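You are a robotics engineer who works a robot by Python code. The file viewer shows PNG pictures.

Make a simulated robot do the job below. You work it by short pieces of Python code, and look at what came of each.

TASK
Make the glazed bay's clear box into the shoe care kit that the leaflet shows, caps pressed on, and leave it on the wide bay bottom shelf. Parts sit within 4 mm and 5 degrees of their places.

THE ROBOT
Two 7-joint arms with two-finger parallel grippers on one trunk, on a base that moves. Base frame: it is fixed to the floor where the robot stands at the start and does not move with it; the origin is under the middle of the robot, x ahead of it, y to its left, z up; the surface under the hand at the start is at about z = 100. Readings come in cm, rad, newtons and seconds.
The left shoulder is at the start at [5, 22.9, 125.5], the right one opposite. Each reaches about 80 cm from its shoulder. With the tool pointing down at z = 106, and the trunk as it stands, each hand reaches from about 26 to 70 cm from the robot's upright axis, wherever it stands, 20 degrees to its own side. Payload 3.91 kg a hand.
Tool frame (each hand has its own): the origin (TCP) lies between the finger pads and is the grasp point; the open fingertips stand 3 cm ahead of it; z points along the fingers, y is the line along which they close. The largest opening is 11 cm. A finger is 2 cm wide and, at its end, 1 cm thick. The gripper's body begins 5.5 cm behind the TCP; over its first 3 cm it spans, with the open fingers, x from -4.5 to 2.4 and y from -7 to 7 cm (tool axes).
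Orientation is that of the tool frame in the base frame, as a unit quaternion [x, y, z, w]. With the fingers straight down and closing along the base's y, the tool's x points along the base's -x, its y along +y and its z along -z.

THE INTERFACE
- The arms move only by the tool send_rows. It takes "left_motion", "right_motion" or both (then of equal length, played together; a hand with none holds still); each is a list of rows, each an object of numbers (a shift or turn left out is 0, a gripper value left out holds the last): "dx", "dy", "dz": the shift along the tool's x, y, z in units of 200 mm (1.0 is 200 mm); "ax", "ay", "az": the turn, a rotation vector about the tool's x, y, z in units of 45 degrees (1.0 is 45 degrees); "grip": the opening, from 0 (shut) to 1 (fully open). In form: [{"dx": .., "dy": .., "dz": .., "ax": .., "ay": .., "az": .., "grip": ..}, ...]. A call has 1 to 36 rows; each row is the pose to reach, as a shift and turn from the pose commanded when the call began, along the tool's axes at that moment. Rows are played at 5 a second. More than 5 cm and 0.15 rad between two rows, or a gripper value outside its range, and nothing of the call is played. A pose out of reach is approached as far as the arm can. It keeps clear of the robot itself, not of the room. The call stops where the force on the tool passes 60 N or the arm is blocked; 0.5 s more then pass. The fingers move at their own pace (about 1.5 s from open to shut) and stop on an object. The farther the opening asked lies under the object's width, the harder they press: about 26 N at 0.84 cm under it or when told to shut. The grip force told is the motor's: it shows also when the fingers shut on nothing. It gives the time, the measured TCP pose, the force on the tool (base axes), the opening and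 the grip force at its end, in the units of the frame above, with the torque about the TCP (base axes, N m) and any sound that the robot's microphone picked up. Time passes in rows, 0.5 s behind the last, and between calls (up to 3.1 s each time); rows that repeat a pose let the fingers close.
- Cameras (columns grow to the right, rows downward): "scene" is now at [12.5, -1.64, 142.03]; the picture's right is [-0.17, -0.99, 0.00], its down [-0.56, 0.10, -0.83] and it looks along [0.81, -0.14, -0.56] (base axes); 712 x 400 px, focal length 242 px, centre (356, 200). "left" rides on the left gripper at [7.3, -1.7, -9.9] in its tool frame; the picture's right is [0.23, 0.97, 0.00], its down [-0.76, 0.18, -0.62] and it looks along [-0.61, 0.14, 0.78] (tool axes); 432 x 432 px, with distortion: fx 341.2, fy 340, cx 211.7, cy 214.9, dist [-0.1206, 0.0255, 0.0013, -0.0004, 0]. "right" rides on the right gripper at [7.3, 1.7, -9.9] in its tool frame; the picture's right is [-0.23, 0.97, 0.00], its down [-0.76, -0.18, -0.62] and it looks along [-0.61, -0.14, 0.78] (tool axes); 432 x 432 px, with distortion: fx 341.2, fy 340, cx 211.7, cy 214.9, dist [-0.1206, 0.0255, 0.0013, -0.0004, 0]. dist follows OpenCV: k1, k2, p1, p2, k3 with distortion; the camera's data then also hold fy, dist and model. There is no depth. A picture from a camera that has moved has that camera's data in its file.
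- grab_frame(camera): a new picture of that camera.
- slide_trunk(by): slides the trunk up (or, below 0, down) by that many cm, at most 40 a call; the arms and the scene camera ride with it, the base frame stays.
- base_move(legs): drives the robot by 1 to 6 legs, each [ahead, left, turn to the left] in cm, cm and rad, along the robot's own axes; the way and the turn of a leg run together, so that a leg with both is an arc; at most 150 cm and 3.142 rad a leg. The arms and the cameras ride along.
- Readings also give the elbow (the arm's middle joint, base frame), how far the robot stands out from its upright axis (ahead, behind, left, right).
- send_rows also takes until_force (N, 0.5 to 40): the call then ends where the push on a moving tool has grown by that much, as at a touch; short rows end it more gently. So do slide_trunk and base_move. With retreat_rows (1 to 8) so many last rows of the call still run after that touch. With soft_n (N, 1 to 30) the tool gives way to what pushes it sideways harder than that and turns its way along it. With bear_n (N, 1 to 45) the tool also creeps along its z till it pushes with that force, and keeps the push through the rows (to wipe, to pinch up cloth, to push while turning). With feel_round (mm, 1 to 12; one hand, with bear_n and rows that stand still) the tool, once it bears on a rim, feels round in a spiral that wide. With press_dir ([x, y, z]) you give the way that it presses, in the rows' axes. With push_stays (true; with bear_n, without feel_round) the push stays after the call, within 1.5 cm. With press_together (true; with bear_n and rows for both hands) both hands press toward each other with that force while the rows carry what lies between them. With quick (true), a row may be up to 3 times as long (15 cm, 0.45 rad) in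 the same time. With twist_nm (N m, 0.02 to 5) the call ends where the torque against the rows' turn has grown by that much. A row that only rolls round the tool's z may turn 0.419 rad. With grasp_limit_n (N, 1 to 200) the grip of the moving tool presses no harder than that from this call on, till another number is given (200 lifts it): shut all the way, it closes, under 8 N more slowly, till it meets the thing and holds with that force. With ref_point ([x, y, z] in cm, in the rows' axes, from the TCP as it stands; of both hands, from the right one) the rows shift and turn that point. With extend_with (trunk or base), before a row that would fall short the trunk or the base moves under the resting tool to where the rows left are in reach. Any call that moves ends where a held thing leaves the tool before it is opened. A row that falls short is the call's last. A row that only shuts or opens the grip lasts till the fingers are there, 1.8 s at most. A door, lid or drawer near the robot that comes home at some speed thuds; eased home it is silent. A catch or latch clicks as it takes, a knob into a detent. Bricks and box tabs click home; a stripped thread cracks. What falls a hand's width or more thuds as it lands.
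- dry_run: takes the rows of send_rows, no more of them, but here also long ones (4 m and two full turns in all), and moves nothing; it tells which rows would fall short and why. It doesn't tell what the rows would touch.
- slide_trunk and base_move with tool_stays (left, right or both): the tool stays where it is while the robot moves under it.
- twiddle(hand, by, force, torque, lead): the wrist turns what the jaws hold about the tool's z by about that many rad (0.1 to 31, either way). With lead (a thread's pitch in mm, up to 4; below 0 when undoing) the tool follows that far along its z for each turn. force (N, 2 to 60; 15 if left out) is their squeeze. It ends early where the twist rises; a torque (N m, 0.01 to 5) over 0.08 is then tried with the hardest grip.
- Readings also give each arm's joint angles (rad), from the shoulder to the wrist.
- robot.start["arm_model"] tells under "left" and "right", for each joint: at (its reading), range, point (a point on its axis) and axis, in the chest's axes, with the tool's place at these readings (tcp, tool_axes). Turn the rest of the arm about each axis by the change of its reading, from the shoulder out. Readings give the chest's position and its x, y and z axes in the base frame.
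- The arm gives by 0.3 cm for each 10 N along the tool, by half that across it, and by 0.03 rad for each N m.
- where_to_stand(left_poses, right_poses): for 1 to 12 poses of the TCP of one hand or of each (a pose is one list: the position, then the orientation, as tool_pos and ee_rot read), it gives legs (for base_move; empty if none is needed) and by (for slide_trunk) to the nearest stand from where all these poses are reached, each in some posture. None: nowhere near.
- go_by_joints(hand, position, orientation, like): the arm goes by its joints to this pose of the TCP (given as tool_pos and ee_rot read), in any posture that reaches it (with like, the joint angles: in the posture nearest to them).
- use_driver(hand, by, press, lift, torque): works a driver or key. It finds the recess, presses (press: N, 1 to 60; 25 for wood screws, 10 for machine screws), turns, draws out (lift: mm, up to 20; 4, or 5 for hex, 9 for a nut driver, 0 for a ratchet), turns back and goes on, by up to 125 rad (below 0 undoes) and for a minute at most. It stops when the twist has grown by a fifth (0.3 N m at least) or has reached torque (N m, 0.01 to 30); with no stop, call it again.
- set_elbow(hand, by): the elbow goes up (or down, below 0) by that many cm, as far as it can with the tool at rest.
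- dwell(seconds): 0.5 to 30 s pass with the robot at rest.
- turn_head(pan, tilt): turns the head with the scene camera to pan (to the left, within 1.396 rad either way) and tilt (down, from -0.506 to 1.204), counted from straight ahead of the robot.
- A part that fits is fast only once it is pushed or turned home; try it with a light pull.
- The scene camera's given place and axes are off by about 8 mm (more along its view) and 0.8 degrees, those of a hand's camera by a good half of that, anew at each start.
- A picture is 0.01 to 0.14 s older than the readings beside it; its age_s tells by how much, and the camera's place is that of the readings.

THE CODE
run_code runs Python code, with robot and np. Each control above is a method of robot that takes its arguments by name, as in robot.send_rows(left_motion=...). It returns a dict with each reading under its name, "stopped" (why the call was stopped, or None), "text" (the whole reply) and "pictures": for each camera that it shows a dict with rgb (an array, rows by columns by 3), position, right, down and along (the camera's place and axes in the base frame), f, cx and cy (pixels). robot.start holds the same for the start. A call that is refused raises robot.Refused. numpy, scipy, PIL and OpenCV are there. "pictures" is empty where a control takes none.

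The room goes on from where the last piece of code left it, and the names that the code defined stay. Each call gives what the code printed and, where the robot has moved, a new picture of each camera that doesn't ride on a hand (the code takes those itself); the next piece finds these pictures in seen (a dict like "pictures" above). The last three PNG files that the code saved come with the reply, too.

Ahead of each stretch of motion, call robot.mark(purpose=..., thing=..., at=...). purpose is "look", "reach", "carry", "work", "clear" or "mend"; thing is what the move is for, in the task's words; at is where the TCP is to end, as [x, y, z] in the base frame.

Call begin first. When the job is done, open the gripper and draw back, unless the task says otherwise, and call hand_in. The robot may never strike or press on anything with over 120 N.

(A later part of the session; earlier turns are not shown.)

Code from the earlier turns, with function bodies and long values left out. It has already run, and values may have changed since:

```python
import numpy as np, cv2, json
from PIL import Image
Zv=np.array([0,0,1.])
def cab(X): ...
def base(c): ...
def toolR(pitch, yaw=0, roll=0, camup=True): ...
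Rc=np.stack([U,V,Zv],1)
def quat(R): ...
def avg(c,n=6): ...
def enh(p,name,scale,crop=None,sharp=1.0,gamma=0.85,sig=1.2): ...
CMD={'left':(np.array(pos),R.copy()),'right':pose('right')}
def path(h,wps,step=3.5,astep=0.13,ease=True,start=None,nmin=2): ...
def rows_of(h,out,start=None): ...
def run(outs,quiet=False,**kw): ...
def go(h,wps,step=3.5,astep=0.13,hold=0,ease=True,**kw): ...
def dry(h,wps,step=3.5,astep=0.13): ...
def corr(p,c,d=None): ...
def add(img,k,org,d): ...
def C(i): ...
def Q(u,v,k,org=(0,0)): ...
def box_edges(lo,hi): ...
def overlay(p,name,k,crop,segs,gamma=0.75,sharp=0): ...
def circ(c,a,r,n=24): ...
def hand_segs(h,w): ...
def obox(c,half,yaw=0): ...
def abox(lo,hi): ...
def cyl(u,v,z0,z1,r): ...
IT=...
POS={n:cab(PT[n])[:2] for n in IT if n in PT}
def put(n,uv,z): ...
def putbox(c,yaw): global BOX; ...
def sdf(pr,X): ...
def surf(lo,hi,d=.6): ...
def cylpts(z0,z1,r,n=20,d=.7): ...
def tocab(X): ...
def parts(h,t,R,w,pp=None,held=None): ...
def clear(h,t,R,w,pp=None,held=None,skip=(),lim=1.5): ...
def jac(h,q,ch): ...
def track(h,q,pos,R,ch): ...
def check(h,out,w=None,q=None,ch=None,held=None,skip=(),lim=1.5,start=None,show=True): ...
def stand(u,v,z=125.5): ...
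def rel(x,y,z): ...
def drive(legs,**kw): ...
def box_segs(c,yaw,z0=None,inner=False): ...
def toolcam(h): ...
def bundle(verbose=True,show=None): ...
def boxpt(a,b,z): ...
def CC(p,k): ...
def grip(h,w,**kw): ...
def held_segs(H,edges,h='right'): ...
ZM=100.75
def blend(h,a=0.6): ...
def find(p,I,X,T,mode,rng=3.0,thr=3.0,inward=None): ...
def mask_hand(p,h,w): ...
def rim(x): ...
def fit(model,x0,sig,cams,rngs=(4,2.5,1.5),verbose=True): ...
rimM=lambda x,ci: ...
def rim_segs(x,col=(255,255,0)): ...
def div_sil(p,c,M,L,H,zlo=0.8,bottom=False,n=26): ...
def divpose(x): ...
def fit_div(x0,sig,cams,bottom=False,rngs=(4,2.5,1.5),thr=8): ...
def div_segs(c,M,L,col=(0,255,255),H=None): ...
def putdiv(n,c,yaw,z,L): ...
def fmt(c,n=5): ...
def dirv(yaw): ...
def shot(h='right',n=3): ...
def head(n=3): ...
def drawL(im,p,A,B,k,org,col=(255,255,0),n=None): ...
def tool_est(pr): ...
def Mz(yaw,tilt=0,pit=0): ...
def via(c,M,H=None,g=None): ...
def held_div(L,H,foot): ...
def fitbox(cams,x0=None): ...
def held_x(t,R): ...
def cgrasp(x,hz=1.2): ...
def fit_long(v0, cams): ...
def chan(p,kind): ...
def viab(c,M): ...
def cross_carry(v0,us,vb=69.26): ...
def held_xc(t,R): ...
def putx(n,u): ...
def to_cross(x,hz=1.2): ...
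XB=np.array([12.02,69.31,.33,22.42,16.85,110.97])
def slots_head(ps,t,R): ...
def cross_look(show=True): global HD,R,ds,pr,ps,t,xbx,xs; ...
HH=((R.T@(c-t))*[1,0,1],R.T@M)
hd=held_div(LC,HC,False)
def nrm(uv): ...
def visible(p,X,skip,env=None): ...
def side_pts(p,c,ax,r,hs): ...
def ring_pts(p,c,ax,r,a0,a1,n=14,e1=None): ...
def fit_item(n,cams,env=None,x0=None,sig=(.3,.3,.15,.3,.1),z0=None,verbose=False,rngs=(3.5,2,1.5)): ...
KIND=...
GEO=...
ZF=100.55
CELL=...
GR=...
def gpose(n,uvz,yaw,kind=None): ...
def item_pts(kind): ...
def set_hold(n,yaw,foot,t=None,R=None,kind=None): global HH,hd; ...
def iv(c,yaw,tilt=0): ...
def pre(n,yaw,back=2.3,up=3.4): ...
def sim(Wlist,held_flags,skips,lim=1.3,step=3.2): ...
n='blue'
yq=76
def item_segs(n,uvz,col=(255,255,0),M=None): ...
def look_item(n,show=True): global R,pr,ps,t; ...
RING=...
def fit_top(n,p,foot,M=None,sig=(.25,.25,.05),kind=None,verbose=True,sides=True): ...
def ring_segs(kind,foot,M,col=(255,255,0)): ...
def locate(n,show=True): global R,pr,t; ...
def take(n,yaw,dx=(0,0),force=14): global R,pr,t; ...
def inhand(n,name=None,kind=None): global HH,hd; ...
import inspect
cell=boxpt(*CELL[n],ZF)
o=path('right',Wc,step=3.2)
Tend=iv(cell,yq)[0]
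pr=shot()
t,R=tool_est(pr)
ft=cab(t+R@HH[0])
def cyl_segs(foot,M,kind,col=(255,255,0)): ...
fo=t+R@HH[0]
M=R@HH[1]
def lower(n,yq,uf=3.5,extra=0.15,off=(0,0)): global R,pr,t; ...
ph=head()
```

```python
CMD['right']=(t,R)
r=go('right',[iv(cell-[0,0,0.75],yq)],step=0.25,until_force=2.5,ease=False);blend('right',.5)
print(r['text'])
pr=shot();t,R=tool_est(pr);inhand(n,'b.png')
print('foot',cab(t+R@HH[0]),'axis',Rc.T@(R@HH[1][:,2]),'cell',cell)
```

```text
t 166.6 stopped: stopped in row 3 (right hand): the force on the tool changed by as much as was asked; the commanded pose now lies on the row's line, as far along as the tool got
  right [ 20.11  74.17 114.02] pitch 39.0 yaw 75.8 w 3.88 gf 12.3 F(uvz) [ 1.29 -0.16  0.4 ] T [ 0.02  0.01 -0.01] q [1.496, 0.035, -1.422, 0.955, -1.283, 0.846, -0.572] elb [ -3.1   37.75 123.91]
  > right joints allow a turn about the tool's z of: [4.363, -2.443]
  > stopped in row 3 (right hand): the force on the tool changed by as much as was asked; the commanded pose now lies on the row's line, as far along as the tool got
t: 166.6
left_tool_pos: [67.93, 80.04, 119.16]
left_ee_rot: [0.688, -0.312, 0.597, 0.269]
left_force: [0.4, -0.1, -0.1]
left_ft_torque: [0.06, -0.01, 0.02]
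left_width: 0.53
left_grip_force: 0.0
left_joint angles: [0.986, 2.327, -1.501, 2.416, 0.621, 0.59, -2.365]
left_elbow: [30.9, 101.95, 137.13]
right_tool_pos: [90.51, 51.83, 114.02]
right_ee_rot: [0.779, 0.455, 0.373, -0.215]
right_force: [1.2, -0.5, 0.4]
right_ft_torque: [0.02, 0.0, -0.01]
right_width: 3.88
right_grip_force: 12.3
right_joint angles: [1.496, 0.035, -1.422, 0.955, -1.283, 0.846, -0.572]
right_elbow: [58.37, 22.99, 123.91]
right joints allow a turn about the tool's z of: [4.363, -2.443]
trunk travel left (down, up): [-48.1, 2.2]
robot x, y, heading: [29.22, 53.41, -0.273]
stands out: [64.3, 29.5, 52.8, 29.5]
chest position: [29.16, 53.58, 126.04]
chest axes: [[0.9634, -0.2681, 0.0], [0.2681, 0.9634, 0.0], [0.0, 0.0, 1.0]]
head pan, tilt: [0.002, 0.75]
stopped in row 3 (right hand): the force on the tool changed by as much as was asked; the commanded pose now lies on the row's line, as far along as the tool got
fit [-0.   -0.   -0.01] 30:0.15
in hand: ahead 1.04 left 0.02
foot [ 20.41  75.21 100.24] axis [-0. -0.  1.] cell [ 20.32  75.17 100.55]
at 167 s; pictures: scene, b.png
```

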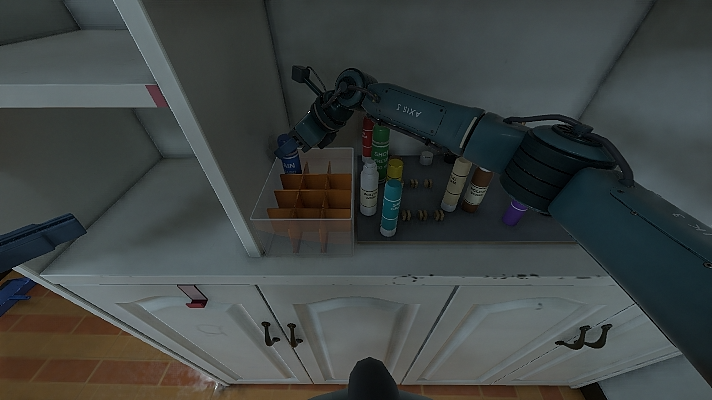

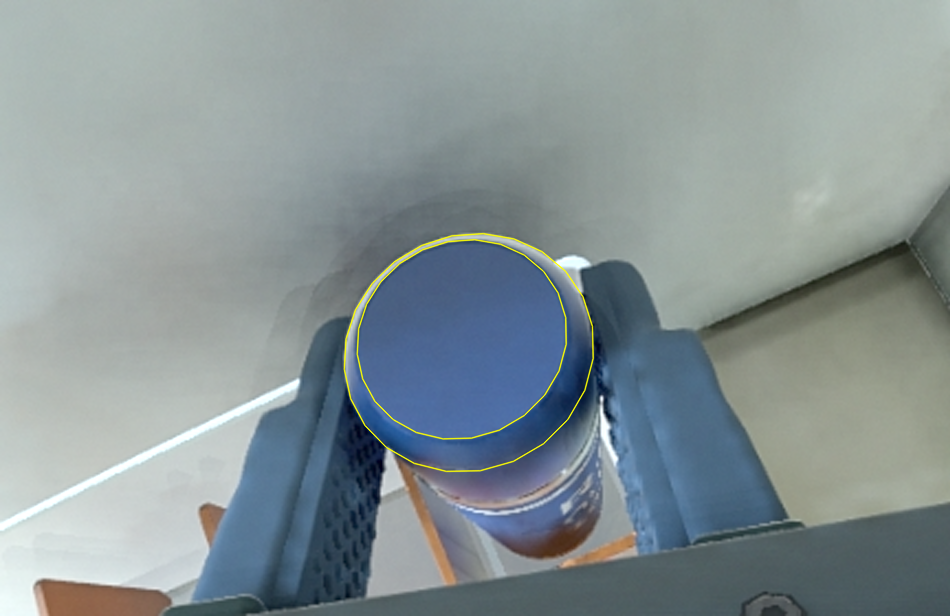

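```python
put('blue',cab(t+R@HH[0]),ZF)
CMD['right']=(t,R)
def away(back=3.0,up=4.0):
    tc=cab(CMD['right'][0]);R_=CMD['right'][1];z=Rc.T@R_[:,2];d=z*[1,1,0];d/=np.linalg.norm(d)
    return (tc-back*d+[0,0,up],R_)
n='br1';yp=0;yq=70
Wa=[away(2.5,3.5),([20.5,62,120.5],toolR(39,62)),([24,42,120],toolR(41,30),3.2),([28,27,118],toolR(42,5)),pre(n,yp)]
HHb=HH;f0=np.array([*POS[n],ZM]);set_hold(n,yp,f0);cell=boxpt(*CELL[n],ZF)
Wc=[iv(f0+[-.6,.1,2.5],yp),iv([26,29,106],22,3),iv([19.5,43,109.3],60,12),iv([18.8,56,112.5],74,22),iv([19.5,63.8,112.2],72,20),iv([20.2,68,109.6],70,7),iv(cell+[0,0,8.0],yq)]
o=path('right',Wa,step=3.5);q=check('right',o,w=4.8);
sim([Wa,[gpose(n,f0,yp)],Wc,[iv(cell,yq)]],[0,0,1.7,1.7],[[],[n],[n],[n]])
```

```text
17 rows, ik err 0.02 q end [ 1.71  0.85 -1.69  1.24 -1.88  0.83  0.55] elb [-12.56  14.58 128.82] q4 0.98..1.55 q5 -1.88..-1.28 q6 0.80..0.88 q7 -0.55..0.55
    fing-blue 0.3@0, fing-partL 1.2@0, fing-box 1.4@0
18 rows, ik err 0.01 q end [ 1.71  0.85 -1.69  1.24 -1.88  0.83  0.54] elb [-12.56  14.58 128.81] q4 0.98..1.55 q5 -1.88..-1.28 q6 0.80..0.88 q7 -0.55..0.54
    fing-blue -0.2@0
3 rows, ik err 0.02 q end [ 1.64  0.77 -1.69  1.1  -1.86  0.75  0.5 ] elb [-10.77  16.38 127.33] q4 1.10..1.22 q5 -1.87..-1.86 q6 0.75..0.82 q7 0.50..0.54
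    fing-back 0.8@2
20 rows, ik err 0.02 q end [ 1.75  0.21 -1.62  1.14 -1.12  0.84 -0.39] elb [ -4.18  32.12 131.55] q4 1.11..1.61 q5 -1.85..-0.87 q6 0.66..0.84 q7 -0.82..0.50
    held-box 0.8@15, held-mat 0.8@0, fing-back 1.0@0, held-L2 1.1@18, held-x3 1.2@19, held-L1 1.2@19, held-back 1.3@0
4 rows, ik err 0.02 q end [ 1.63  0.22 -1.68  1.18 -1.18  0.71 -0.41] elb [ -3.78  31.73 127.61] q4 1.15..1.18 q5 -1.18..-1.13 q6 0.71..0.83 q7 -0.41..-0.39
    held-box -0.1@3, held-counter 0.2@3, held-L1 0.3@3, held-L2 0.3@3, fing-box 0.6@3, held-x3 1.0@2
at 167 s; pictures: none, as the robot has not moved
```

```python
GR['brush']=(42,1.1,12.85,1.7);yq=80
set_hold(n,yp,f0)
Wa[-1]=pre(n,yp)
Wc=[iv(f0+[-.6,.1,2.5],yp),iv([26,29,106],22,3),iv([19.5,43,109.3],60,12),iv([18.8,56,112.5],74,22),iv([19.5,63.8,112.3],78,20),iv([20.2,68,109.7],80,7),iv(cell+[0,0,8.0],yq)]
sim([Wa,[gpose(n,f0,yp)],Wc,[iv(cell-[0,0,.3],yq)]],[0,0,1.7,2.7],[[],[n],[n],[n]])
robot.mark(purpose="clear",thing="blue can",at=list(map(float,base(Wa[0][0]))))
r=grip('right',4.8)
robot.mark(purpose="reach",thing="brush",at=list(map(float,base(gpose(n,f0,yp)[0]))))
r=go('right',Wa);blend('right',.5)
x=locate(n)
```

```text
18 rows, ik err 0.01 q end [ 1.71  0.85 -1.69  1.24 -1.87  0.83  0.54] elb [-12.56  14.6  128.9 ] q4 0.98..1.55 q5 -1.87..-1.28 q6 0.80..0.88 q7 -0.55..0.54
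    fing-blue -0.2@0
3 rows, ik err 0.02 q end [ 1.64  0.77 -1.69  1.1  -1.85  0.75  0.49] elb [-10.78  16.38 127.42] q4 1.10..1.22 q5 -1.87..-1.85 q6 0.75..0.82 q7 0.49..0.54
    fing-back 0.8@2
20 rows, ik err 0.02 q end [ 1.7   0.15 -1.52  0.98 -1.02  1.   -0.68] elb [ -3.76  33.69 130.1 ] q4 0.98..1.61 q5 -1.85..-0.87 q6 0.75..1.00 q7 -0.83..0.49
    held-mat 0.8@0, held-box 0.9@15, fing-back 1.0@0, held-L2 1.2@19, held-x3 1.2@19, held-L1 1.2@19, held-back 1.3@0
4 rows, ik err 0.02 q end [ 1.56  0.17 -1.56  1.02 -1.06  0.88 -0.73] elb [ -3.56  33.09 125.8 ] q4 0.99..1.03 q5 -1.06..-1.02 q6 0.88..0.99 q7 -0.73..-0.68
    held-counter -0.1@3, held-box 0.1@3, fing-box 0.3@3, held-L1 0.3@3, held-L2 0.3@3, held-x3 1.0@0
t 167.2 stopped: None
  right [ 20.13  74.15 114.04] pitch 39.1 yaw 76.4 w 4.82 gf 0.1 F(uvz) [ 0.01 -1.14  0.4 ] T [-0.01 -0.02 -0.01] q [1.496, 0.033, -1.419, 0.949, -1.276, 0.853, -0.574] elb [ -3.1   37.75 123.91]
  > right joints allow a turn about the tool's z of: [4.363, -2.443]
t 171.1 stopped: None
  right [ 29.93  24.07 116.93] pitch 42.5 yaw -0.0 w 3.22 gf 0.1 F(uvz) [-0.24 -0.27 -0.1 ] T [ 0.02  0.03 -0.02] q [1.709, 0.848, -1.67, 1.236, -1.862, 0.85, 0.52] elb [-12.81  14.82 128.73]
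  > right joints allow a turn about the tool's z of: [2.443, -3.491]
fit [ 0.02 -0.08  0.13] 24:0.17
at 171 s; pictures: scene, a.png
```

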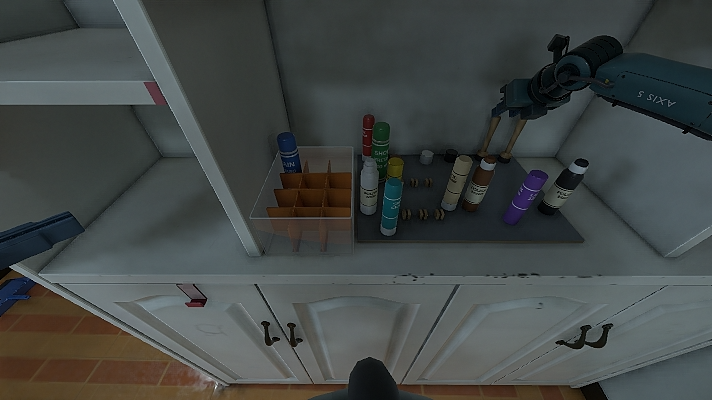

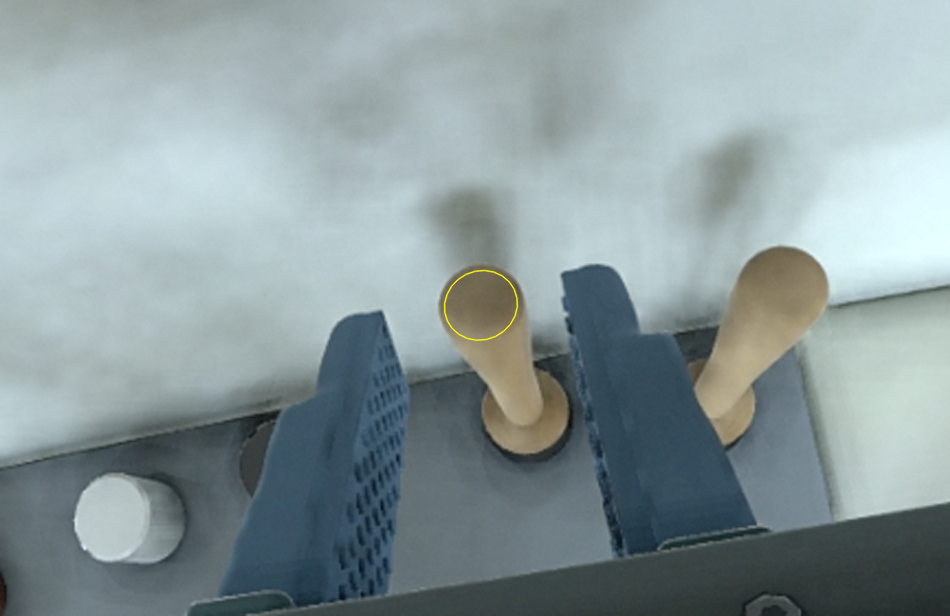

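```python
RING['brush']=[(12.3,0.94,80,280)]
x=locate(n)
take(n,yp,x[:2]*.7)
print(cab(t))
overlay(pr,'a.png',3,(60,80,380,320),cyl_segs(t+R@HH[0],R@HH[1],'brush'))
```

```text
fit [ 0.12 -0.06  0.01] 24:0.20
t 173.3 stopped: None
  right [ 32.41  24.24 113.68] pitch 42.1 yaw -0.4 w 1.77 gf 12.6 F(uvz) [-0.47 -0.55 -0.8 ] T [ 0.01 -0.01 -0.01] q [1.655, 0.763, -1.707, 1.098, -1.847, 0.756, 0.499] elb [-10.61  16.34 127.36]
  > right joints allow a turn about the tool's z of: [2.618, -3.491]
fit [-0.01  0.1   0.  ] 4:0.06
in hand: ahead 1.14 left 0.05
[ 32.4   24.21 113.66]
at 173 s; pictures: scene, b.png, a.png
```

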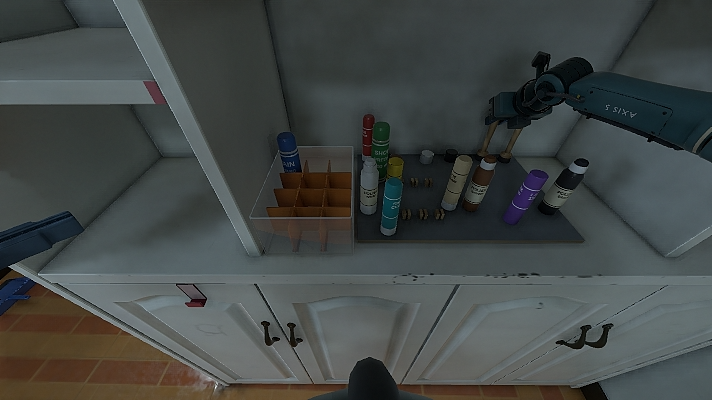

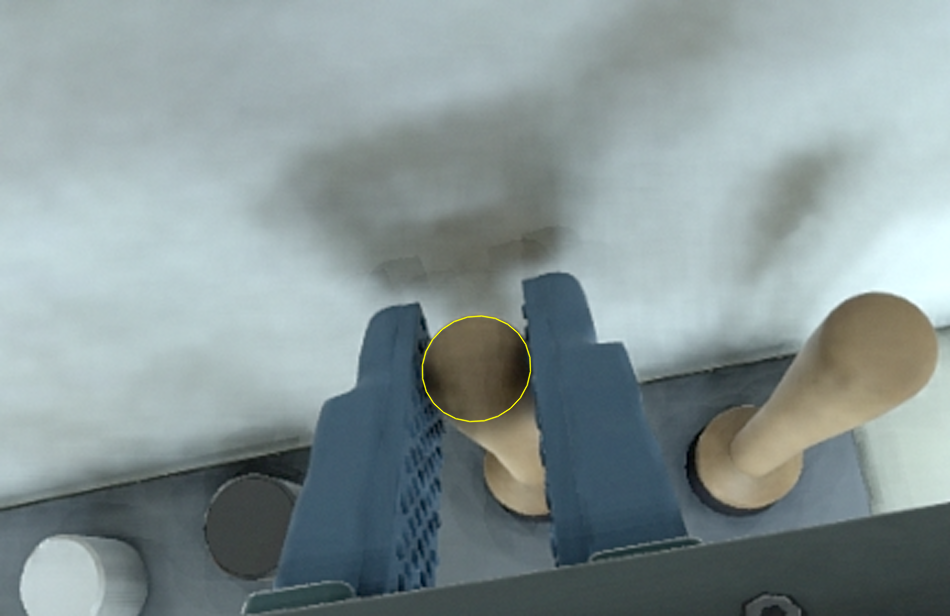

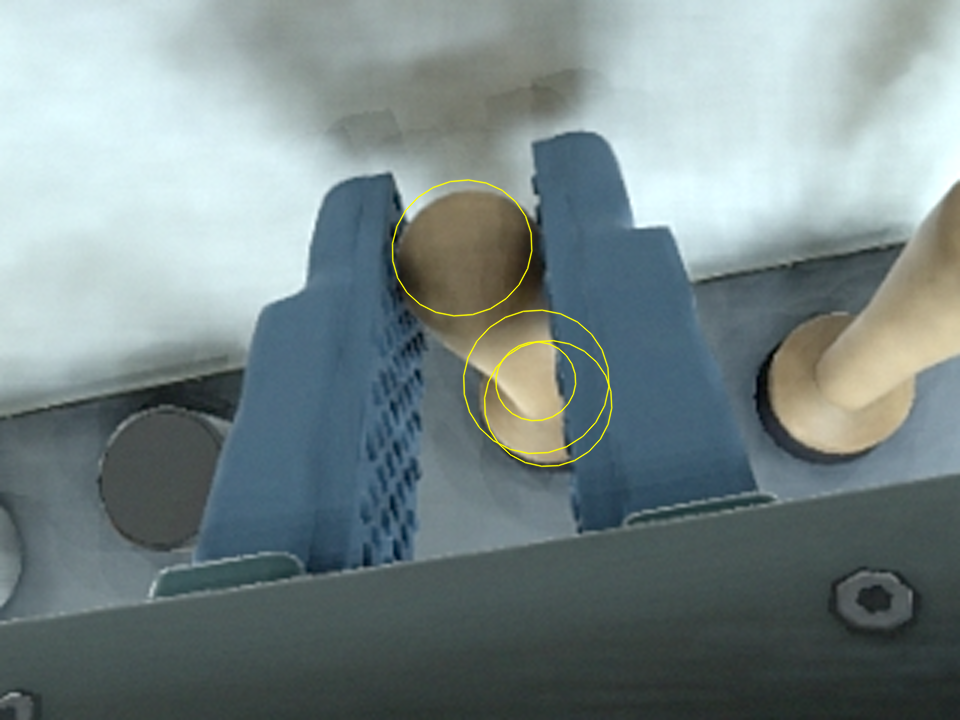

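```python
pref=pr
def hover(n,Wc,yq,thing,step=3.2,do=True,lim=1.3):
    global pr,t,R,ph
    o=path('right',Wc,step=step);check('right',o,held=hd,lim=lim)
    if not do: return
    cell=boxpt(*CELL[n],ZF)
    robot.mark(purpose="carry",thing=thing,at=list(map(float,base(iv(cell,yq)[0]))))
    r=run({'right':o});blend('right',.5)
    pr=shot();t,R=tool_est(pr);inhand(n)
    print('foot',cab(t+R@HH[0]),'axis',Rc.T@(R@HH[1][:,2]),'cell',cell)
    show2(n)
def show2(n):
    global ph
    ph=head();S=cyl_segs(t+R@HH[0],R@HH[1],IT[n])
    overlay(ph,'a.png',5,(225,80,385,265),S+rim_segs(XB))
    overlay(pr,'b.png',3,(60,80,380,320),S[:24]+ring_segs(IT[n],t+R@HH[0],R@HH[1])+rim_segs(XB))
Wc=[iv(f0+[-.6,.1,2.5],yp),iv([26,29,106],22,3),iv([19.5,43,109.3],60,12),iv([18.8,56,112.7],74,20),iv([19.5,63.8,112.5],78,18),iv([20.2,68,109.9],80,7),iv(cell+[0,0,8.0],yq)]
hover(n,Wc,yq,'brush')
```

```text
20 rows, ik err 0.02 q end [ 1.71  0.16 -1.52  0.99 -1.02  1.   -0.67] elb [ -3.71  33.57 130.09] q4 0.99..1.61 q5 -1.84..-0.89 q6 0.75..1.00 q7 -0.78..0.50
    held-mat 0.8@0, fing-back 1.0@0, held-box 1.2@15, held-back 1.2@0, held-L2 1.2@19, held-x3 1.2@19, held-L1 1.2@19
t 177.8 stopped: None
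  right [ 20.1   68.31 121.47] pitch 41.8 yaw 79.3 w 1.77 gf 12.7 F(uvz) [ 0.13 -0.48  0.1 ] T [-0.04  0.02  0.01] q [1.674, 0.164, -1.478, 1.004, -1.073, 1.007, -0.654] elb [ -3.9   33.26 129.88]
  > right joints allow a turn about the tool's z of: [4.189, -2.269]
fit [ 0.03 -0.02  0.  ] 5:0.02
in hand: ahead 1.17 left 0.03
foot [ 20.36  69.5  108.57] axis [-0. -0.  1.] cell [ 20.35  69.35 100.55]
at 178 s; pictures: scene, a.png, b.png
```

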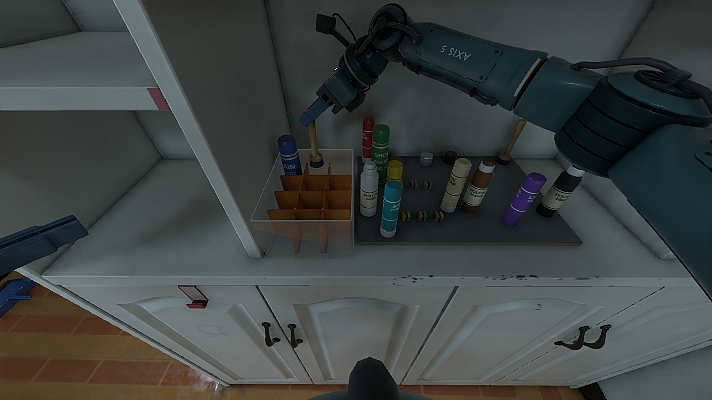

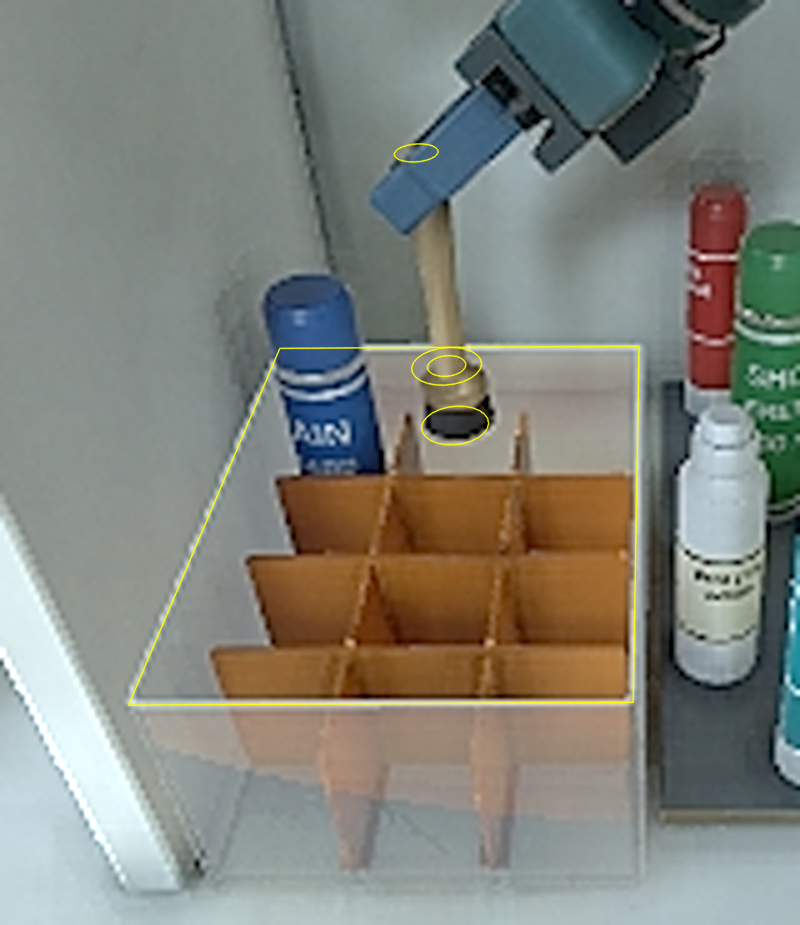

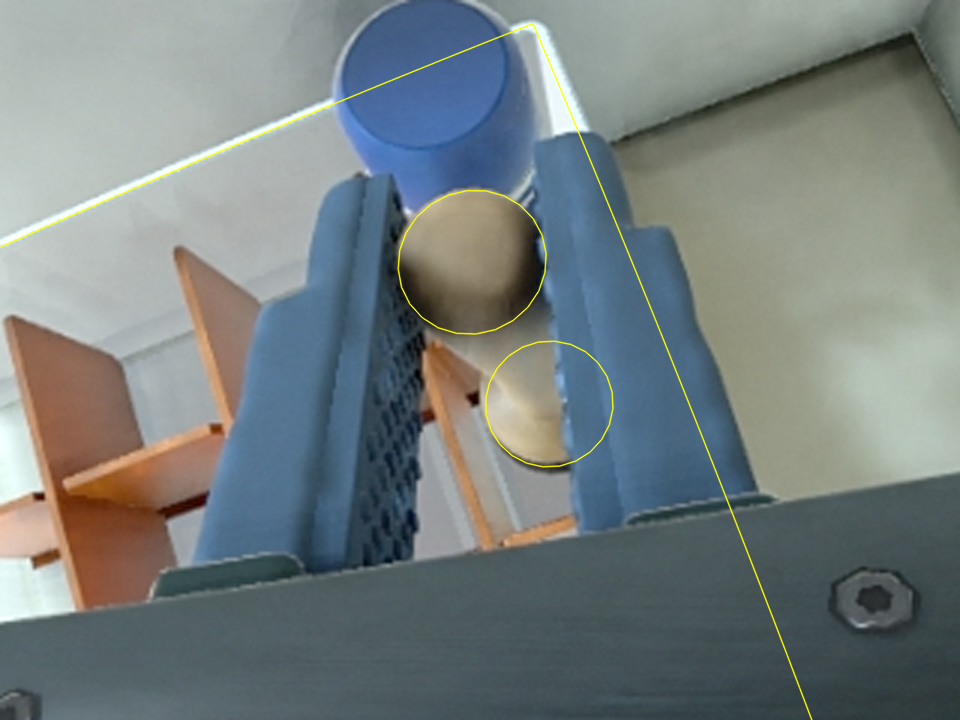

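```python
def lower(n,yq,uf=2.5,off=(0,0),z1=0.1,z2=-0.65,show=True):
    global pr,t,R
    CMD['right']=(t,R);cell=boxpt(*CELL[n],ZF)+[off[0],off[1],0]
    W=[iv(cell+[0,0,6.8],yq),iv(cell+[0,0,z1],yq)]
    o=path('right',W,step=1.5,ease=False);o+=path('right',[iv(cell+[0,0,z2],yq)],step=0.19,ease=False,start=o[-1][:2])
    r=run({'right':o},until_force=uf);blend('right',.5)
    pr=shot();t,R=tool_est(pr);inhand(n)
    print('foot',cab(t+R@HH[0]),'axis',Rc.T@(R@HH[1][:,2]),'cell',cell)
    if show: show2(n)
    return r
r=lower(n,yq,off=(0,.1))
```

```text
t 182.4 stopped: stopped in row 10 (right hand): the force on the tool changed by as much as was asked; the commanded pose now lies on the row's line, as far along as the tool got
  right [ 20.19  68.11 113.15] pitch 42.4 yaw 79.9 w 1.77 gf 12.9 F(uvz) [ 0.17 -0.99  0.7 ] T [ 0.01 -0.01  0.  ] q [1.559, 0.175, -1.553, 1.026, -1.077, 0.892, -0.723] elb [ -3.49  33.11 125.71]
  > right joints allow a turn about the tool's z of: [4.363, -2.269]
  > stopped in row 10 (right hand): the force on the tool changed by as much as was asked; the commanded pose now lies on the row's line, as far along as the tool got
fit [ 0.01  0.01 -0.  ] 4:0.07
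in hand: ahead 1.17 left 0.04
foot [ 20.32  69.25 100.25] axis [0.   0.01 1.  ] cell [ 20.35  69.45 100.55]
at 182 s; pictures: scene, a.png, b.png
```

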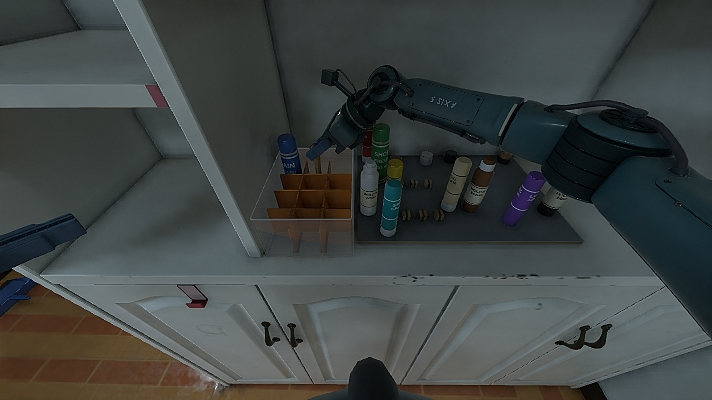

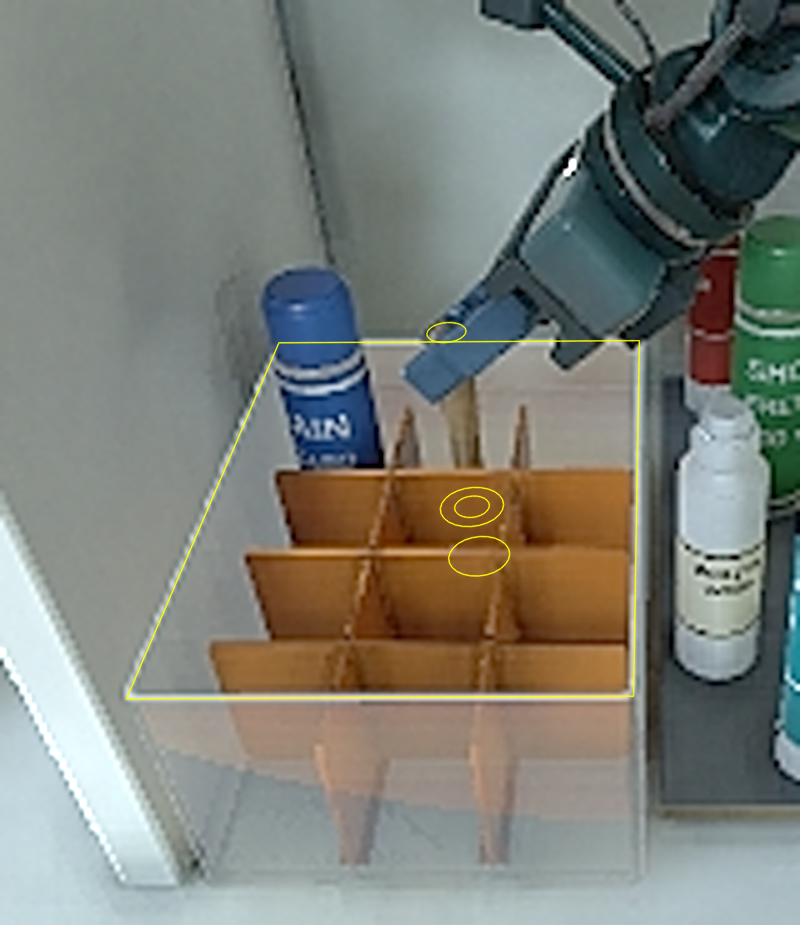

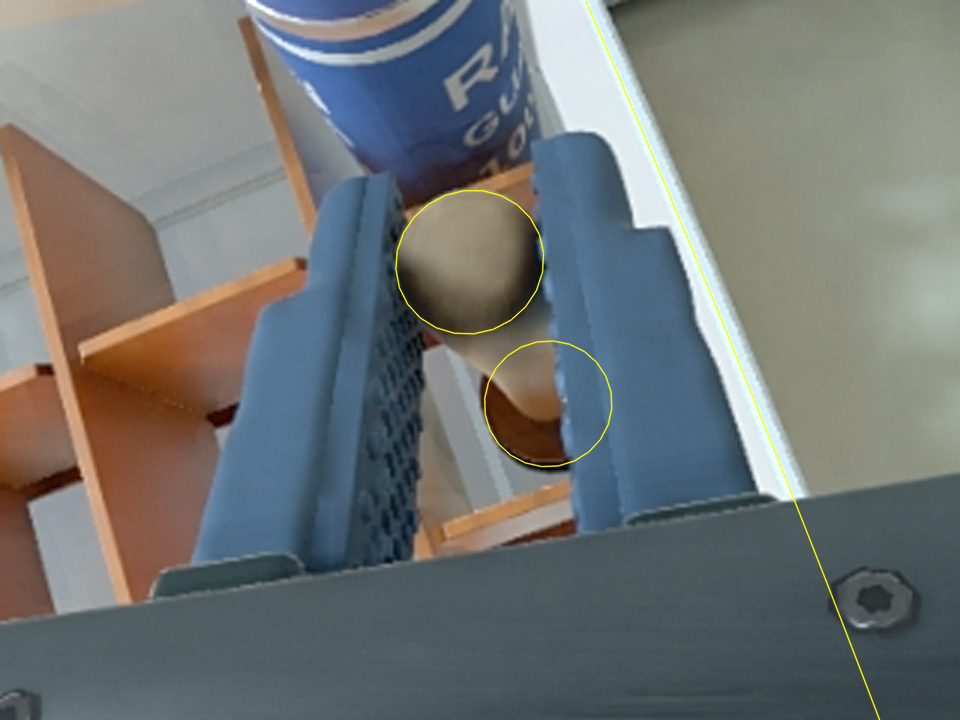

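```python
import os,glob,types
print(os.getcwd(),glob.glob('*'))
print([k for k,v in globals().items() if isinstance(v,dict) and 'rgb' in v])
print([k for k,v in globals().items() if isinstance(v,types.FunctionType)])
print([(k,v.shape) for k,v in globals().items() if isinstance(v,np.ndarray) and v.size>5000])
```

```text
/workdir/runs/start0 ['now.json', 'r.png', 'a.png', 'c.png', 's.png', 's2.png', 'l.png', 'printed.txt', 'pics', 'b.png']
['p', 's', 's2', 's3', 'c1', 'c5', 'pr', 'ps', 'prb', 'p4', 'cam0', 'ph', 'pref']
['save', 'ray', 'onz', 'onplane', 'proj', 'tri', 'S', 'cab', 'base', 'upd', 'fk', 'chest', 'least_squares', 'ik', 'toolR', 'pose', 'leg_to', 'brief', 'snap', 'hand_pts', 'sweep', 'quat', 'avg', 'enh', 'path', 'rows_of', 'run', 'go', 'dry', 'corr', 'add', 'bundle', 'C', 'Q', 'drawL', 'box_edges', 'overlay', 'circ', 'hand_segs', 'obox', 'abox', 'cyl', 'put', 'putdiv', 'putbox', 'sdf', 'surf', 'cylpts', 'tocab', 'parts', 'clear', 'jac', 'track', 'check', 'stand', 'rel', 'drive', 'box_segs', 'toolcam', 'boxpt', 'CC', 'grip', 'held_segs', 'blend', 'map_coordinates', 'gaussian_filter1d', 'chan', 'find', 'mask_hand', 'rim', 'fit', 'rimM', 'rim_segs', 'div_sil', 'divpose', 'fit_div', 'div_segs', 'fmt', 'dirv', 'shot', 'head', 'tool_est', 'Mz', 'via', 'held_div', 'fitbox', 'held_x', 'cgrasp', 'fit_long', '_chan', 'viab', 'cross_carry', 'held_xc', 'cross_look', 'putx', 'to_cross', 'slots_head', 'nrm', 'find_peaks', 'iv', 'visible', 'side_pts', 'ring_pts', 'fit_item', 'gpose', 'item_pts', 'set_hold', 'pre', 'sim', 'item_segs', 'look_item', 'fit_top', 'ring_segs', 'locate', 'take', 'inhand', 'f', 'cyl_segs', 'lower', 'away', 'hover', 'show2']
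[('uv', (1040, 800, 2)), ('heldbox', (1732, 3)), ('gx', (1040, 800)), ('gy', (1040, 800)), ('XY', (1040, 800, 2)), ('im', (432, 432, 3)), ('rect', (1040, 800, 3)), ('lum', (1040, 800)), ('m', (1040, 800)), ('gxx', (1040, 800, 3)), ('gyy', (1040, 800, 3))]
at 182 s; pictures: none, as the robot has not moved
```

```python
print(sorted(os.listdir('pics'))[:50])
for k in ['p','s','s2','s3','c1','c5','ps','prb','p4','cam0']:
    v=globals()[k];print(k,v['rgb'].shape,cab(v['position']),Rc.T@v['along'])
for f_ in ['r.png','c.png','s.png','s2.png','l.png']: print(f_,Image.open(f_).size,os.path.getmtime(f_))
```

```text
['000_left.json', '000_left.png', '000_right.json', '000_right.png', '000_scene.json', '000_scene.png', '001_scene.json', '001_scene.png', '002_scene.json', '002_scene.png', '003_left.json', '003_left.png', '004_right.json', '004_right.png', '006_scene.json', '006_scene.png', '007_scene.json', '007_scene.png', '009_scene.json', '009_scene.png', '010_left.json', '010_left.png', '011_right.json', '011_right.png', '012_scene.json', '012_scene.png', '014_left.json', '014_left.png', '015_scene.json', '015_scene.png', '016_left.json', '016_left.png', '017_left.json', '017_left.png', '018_left.json', '018_left.png', '019_left.json', '019_left.png', '020_left.json', '020_left.png', '021_left.json', '021_left.png', '022_left.json', '022_left.png', '023_left.json', '023_left.png', '027_left.json', '027_left.png', '028_left.json', '028_left.png']
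p (432, 432, 3) [-22.28  62.37 127.91] [ 0.5  -0.49 -0.71]
s (400, 712, 3) [-40.65   1.69 142.03] [ 0.82  0.08 -0.56]
s2 (400, 712, 3) [-41.6    5.7  148.12] [ 0.87  0.5  -0.  ]
s3 (400, 712, 3) [-42.62  24.52 148.12] [ 0.97  0.25 -0.  ]
c1 (400, 712, 3) [-39.54   2.34 141.77] [ 0.82  0.09 -0.57]
c5 (400, 712, 3) [-41.42  23.6  142.27] [ 0.85  0.09 -0.53]
ps (400, 712, 3) [-26.29  59.77 139.58] [ 0.73  0.01 -0.68]
prb (432, 432, 3) [  6.71  63.77 129.73] [-0.08  0.14 -0.99]
p4 (432, 432, 3) [-13.04  52.06 170.11] [ 0.79 -0.   -0.61]
cam0 (432, 432, 3) [-53.13  -0.09   0.  ] [0. 0. 1.]
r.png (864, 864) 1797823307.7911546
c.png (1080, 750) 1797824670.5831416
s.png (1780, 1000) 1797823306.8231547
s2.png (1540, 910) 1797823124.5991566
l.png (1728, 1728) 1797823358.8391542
at 182 s; pictures: none, as the robot has not moved
```

View /workdir/runs/start0/r.png

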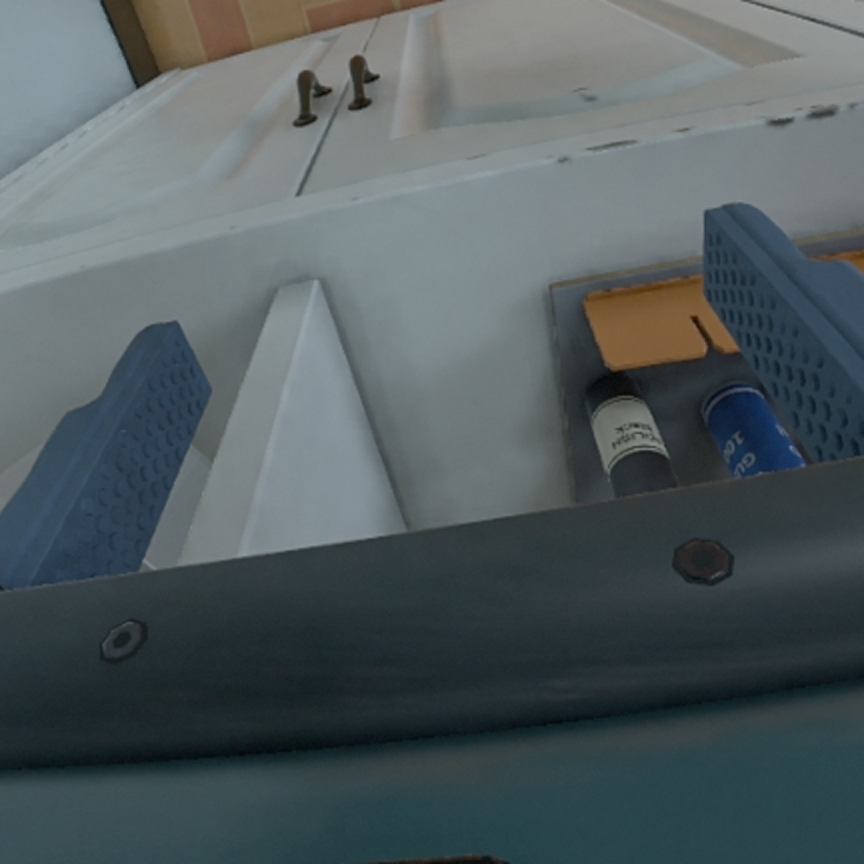

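View /workdir/runs/start0/l.png

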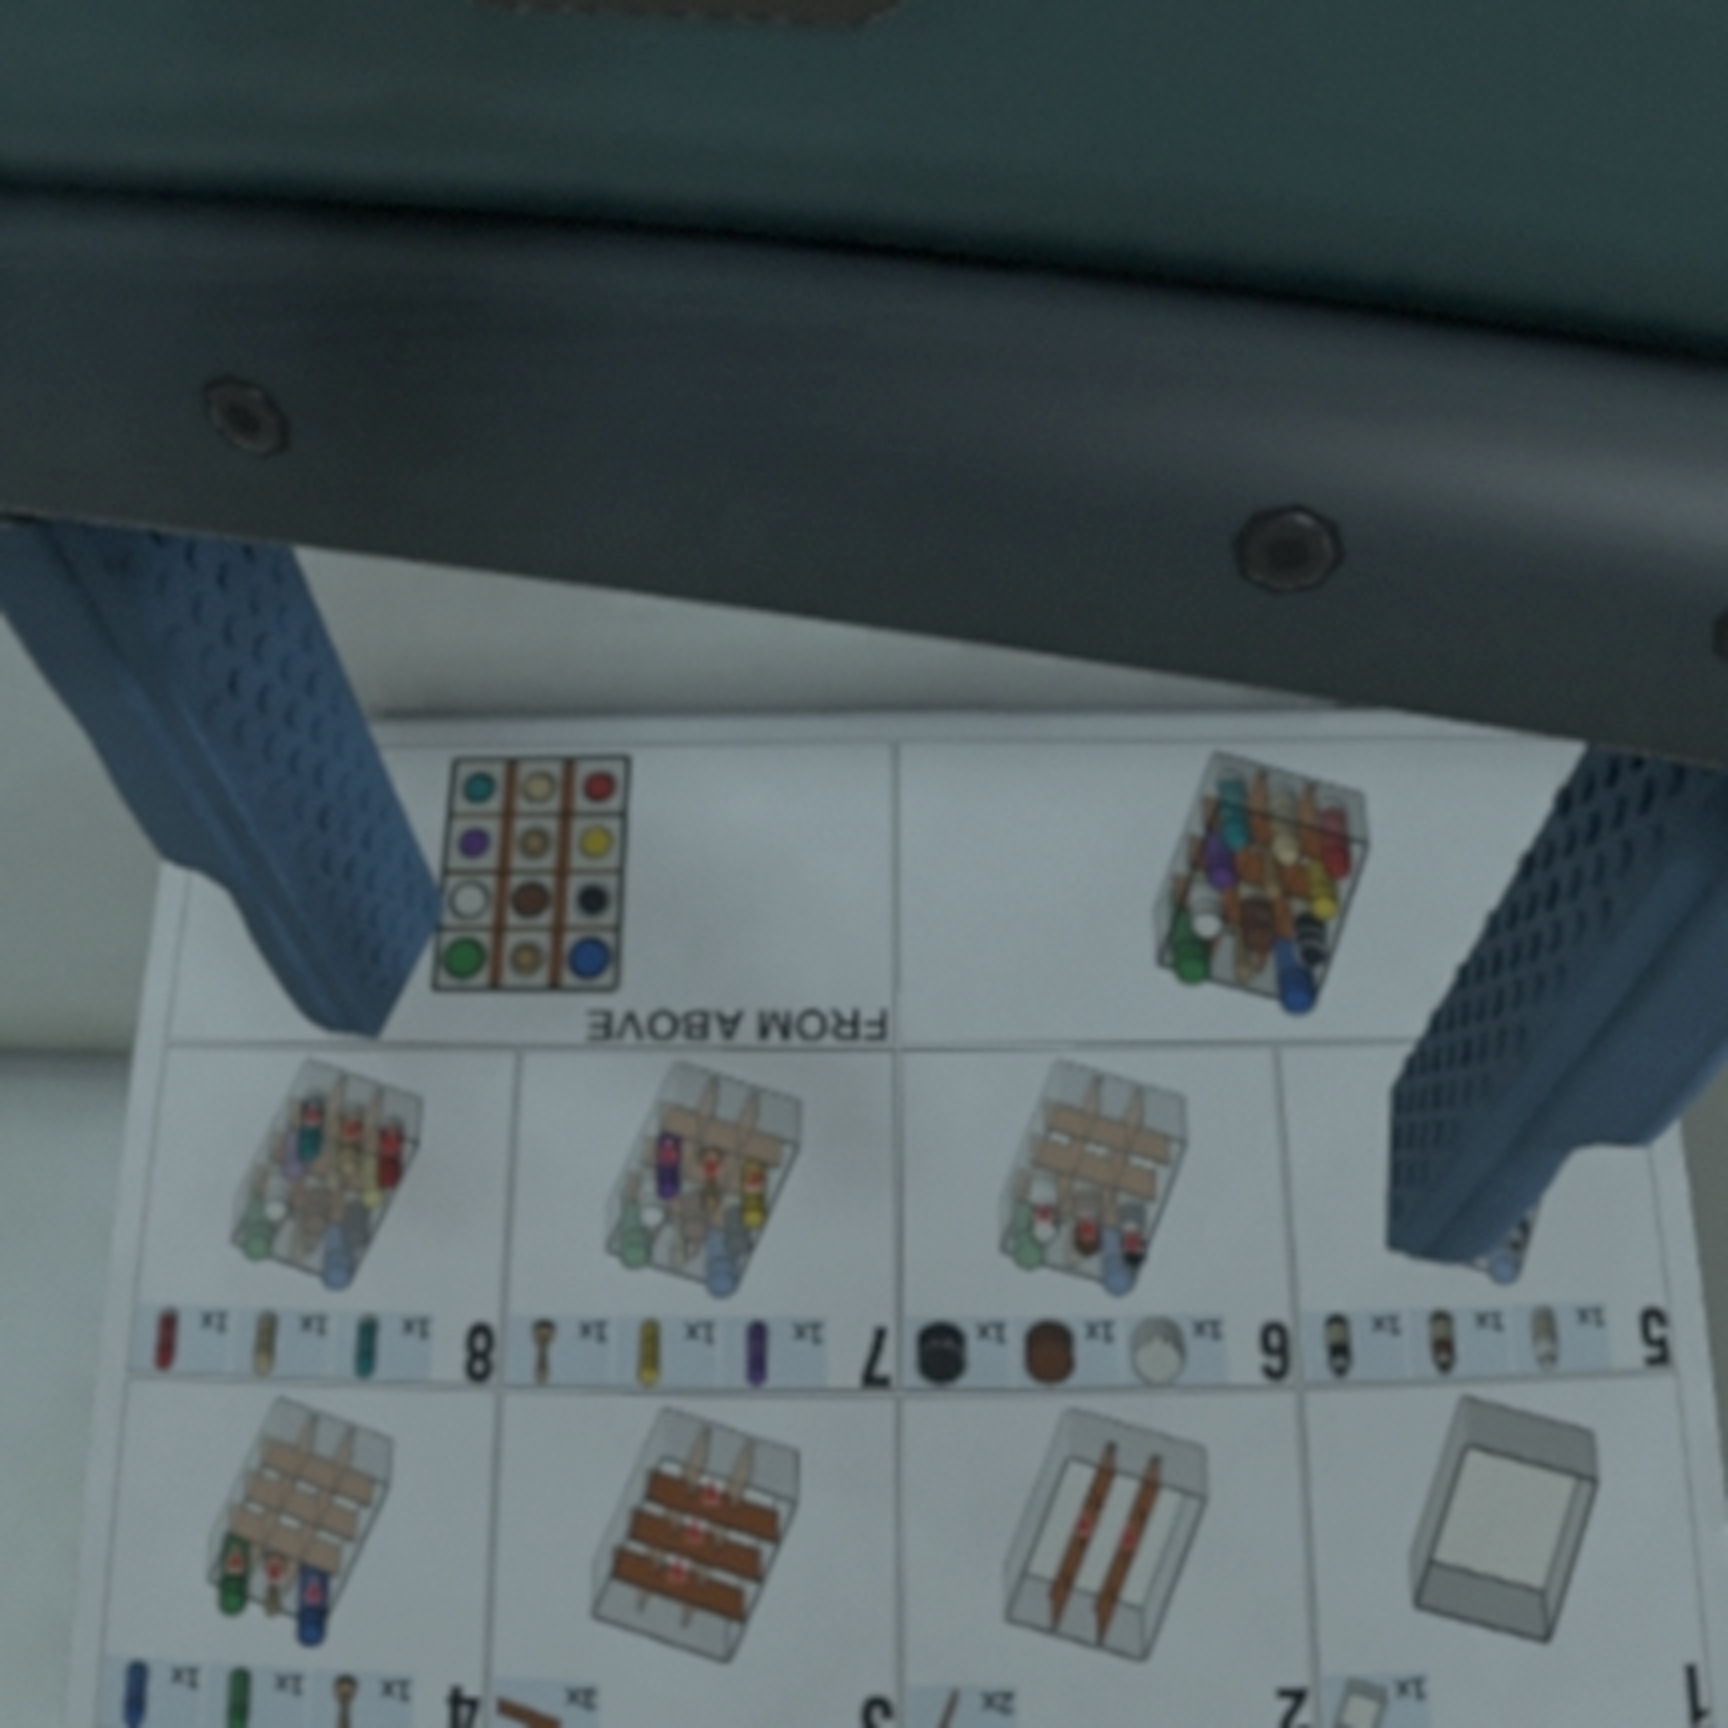

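```python
def grid_segs(col=(0,255,255),z=107.85):
    S=[]
    for b in(2.75,-2.75):
        K=[base(boxpt(a,b,z)) for a in np.linspace(-10.95,10.95,9)];S+=[(p_,q_,col) for p_,q_ in zip(K,K[1:])]
    for a in(-5.53,0,5.53):
        K=[base(boxpt(a,b,z)) for b in np.linspace(-8.12,8.12,9)];S+=[(p_,q_,col) for p_,q_ in zip(K,K[1:])]
    return S
def cellring(n,r_,z=None,col=(255,0,255)):
    return [(a,b,col) for a,b in circ(base(boxpt(*CELL[n],ZF if z is None else z)),Zv,r_)]
overlay(pr,'b.png',3,(0,0,432,330),grid_segs()+rim_segs(XB)+cellring(n,1.55,ZF+.0))
```

```text
at 182 s; pictures: b.png
```

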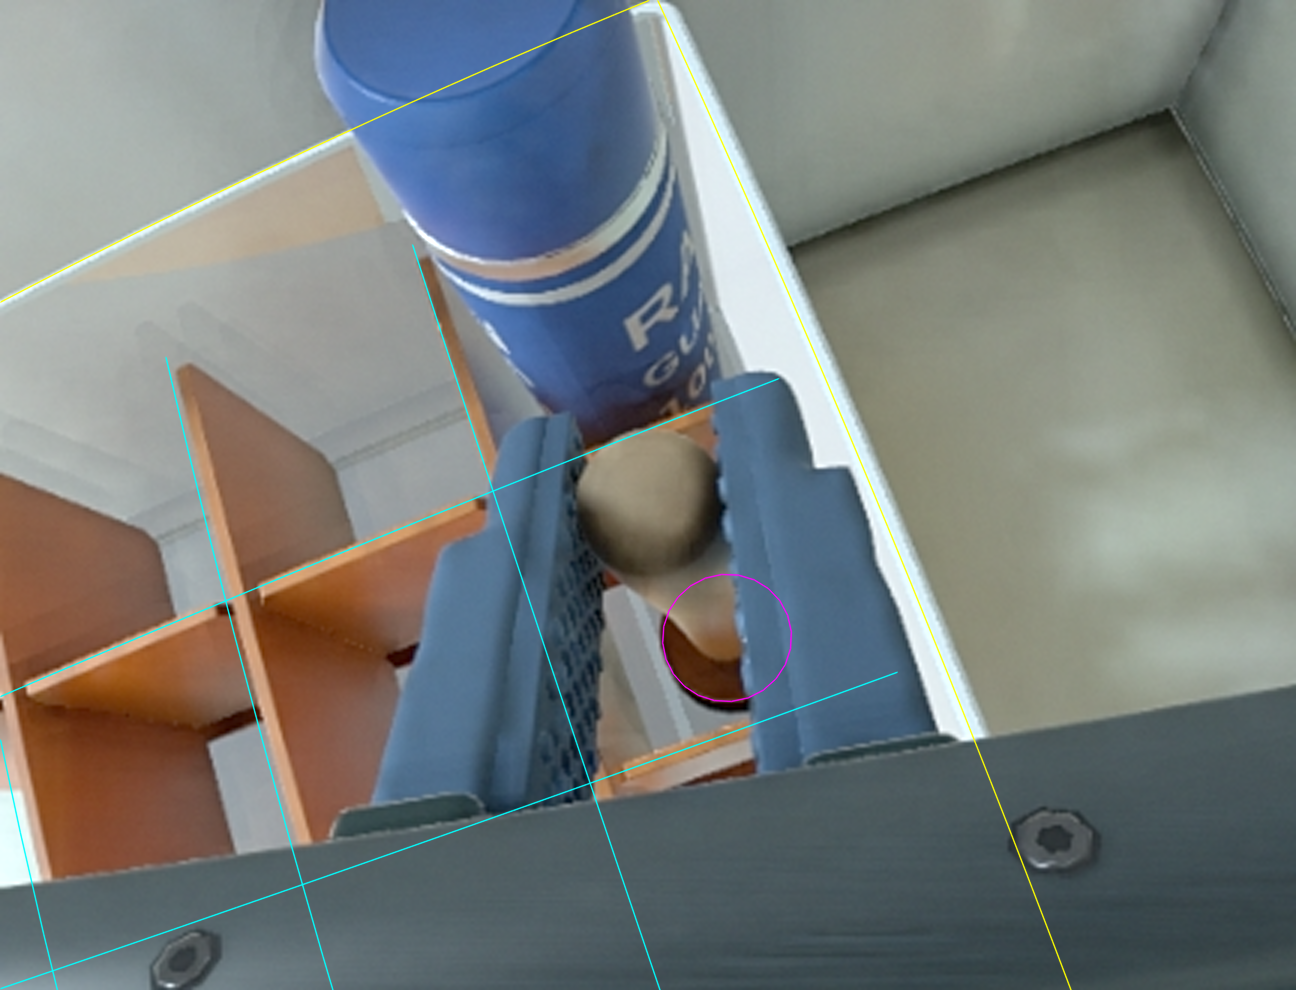

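```python
put('br1',cab(t+R@HH[0]),ZF);CMD['right']=(t,R)
n='green';yp=12;yq=8
f0=np.array([*POS[n],ZM]);set_hold(n,yp,f0);cell=boxpt(*CELL[n],ZF)
Wa=[away(2.2,3.6),([20.3,61,119.6],toolR(40,55),5.45),pre(n,yp)]
Wc=[iv(f0+[-.2,0,2.5],yp),iv([23,55,108.5],11,10),iv([21.5,56.5,112.2],10,22),iv([20.5,60.5,112.6],9,24),iv([20.2,63.5,112.0],8,21),iv(cell+[0,0,8.0],yq,3),iv(cell+[0,0,7.8],yq)]
o=path('right',Wa,step=3.5);q=check('right',o,w=2.6);
sim([Wa,[gpose(n,f0,yp)],Wc,[iv(cell-[0,0,.3],yq)]],[0,0,3.9,4.8],[[],[n],[n],[n]])
```

```text
12 rows, ik err 0.01 q end [ 2.01  0.42 -2.03  1.69 -2.11  0.88  1.38] elb [ -7.79  25.5  137.65] q4 1.05..1.69 q5 -2.11..-1.07 q6 0.58..0.92 q7 -0.71..1.38
    fing-green 0.0@10, fing-br1 0.4@0, fing-box 0.6@0, fore-shelf 0.7@8
12 rows, ik err 0.02 q end [ 2.01  0.42 -2.03  1.69 -2.11  0.88  1.38] elb [ -7.8   25.5  137.66] q4 1.05..1.69 q5 -2.11..-1.07 q6 0.58..0.92 q7 -0.71..1.38
    fing-br1 -0.0@0, fing-green 0.0@10, fore-shelf 0.7@8, fing-box 0.9@0
3 rows, ik err 0.01 q end [ 1.93  0.37 -2.05  1.59 -2.17  0.82  1.39] elb [ -6.42  26.93 135.5 ] q4 1.59..1.68 q5 -2.17..-2.12 q6 0.82..0.87 q7 1.38..1.39
    
11 rows, ik err 0.01 q end [ 1.99  0.16 -1.85  1.52 -2.03  1.12  1.42] elb [ -6.01  33.58 138.3 ] q4 1.52..2.02 q5 -2.61..-2.03 q6 0.83..1.30 q7 1.35..1.86
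    fore-shelf -0.6@10, held-box 0.5@9, held-x3 0.7@10, held-mat 0.8@0, held-L2 1.0@10, wrist-shelf 1.3@10
4 rows, ik err 0.01 q end [ 1.87  0.14 -1.95  1.55 -2.21  1.06  1.57] elb [ -4.62  34.08 134.52] q4 1.53..1.55 q5 -2.21..-2.05 q6 1.06..1.11 q7 1.43..1.57
    fore-shelf -0.2@0, held-counter -0.1@3, held-box 0.1@3, held-L2 0.2@3, fing-box 0.3@3, held-x3 0.6@1, fing-br1 0.9@3, upper-shelf 1.2@0
at 182 s; pictures: none, as the robot has not moved
```

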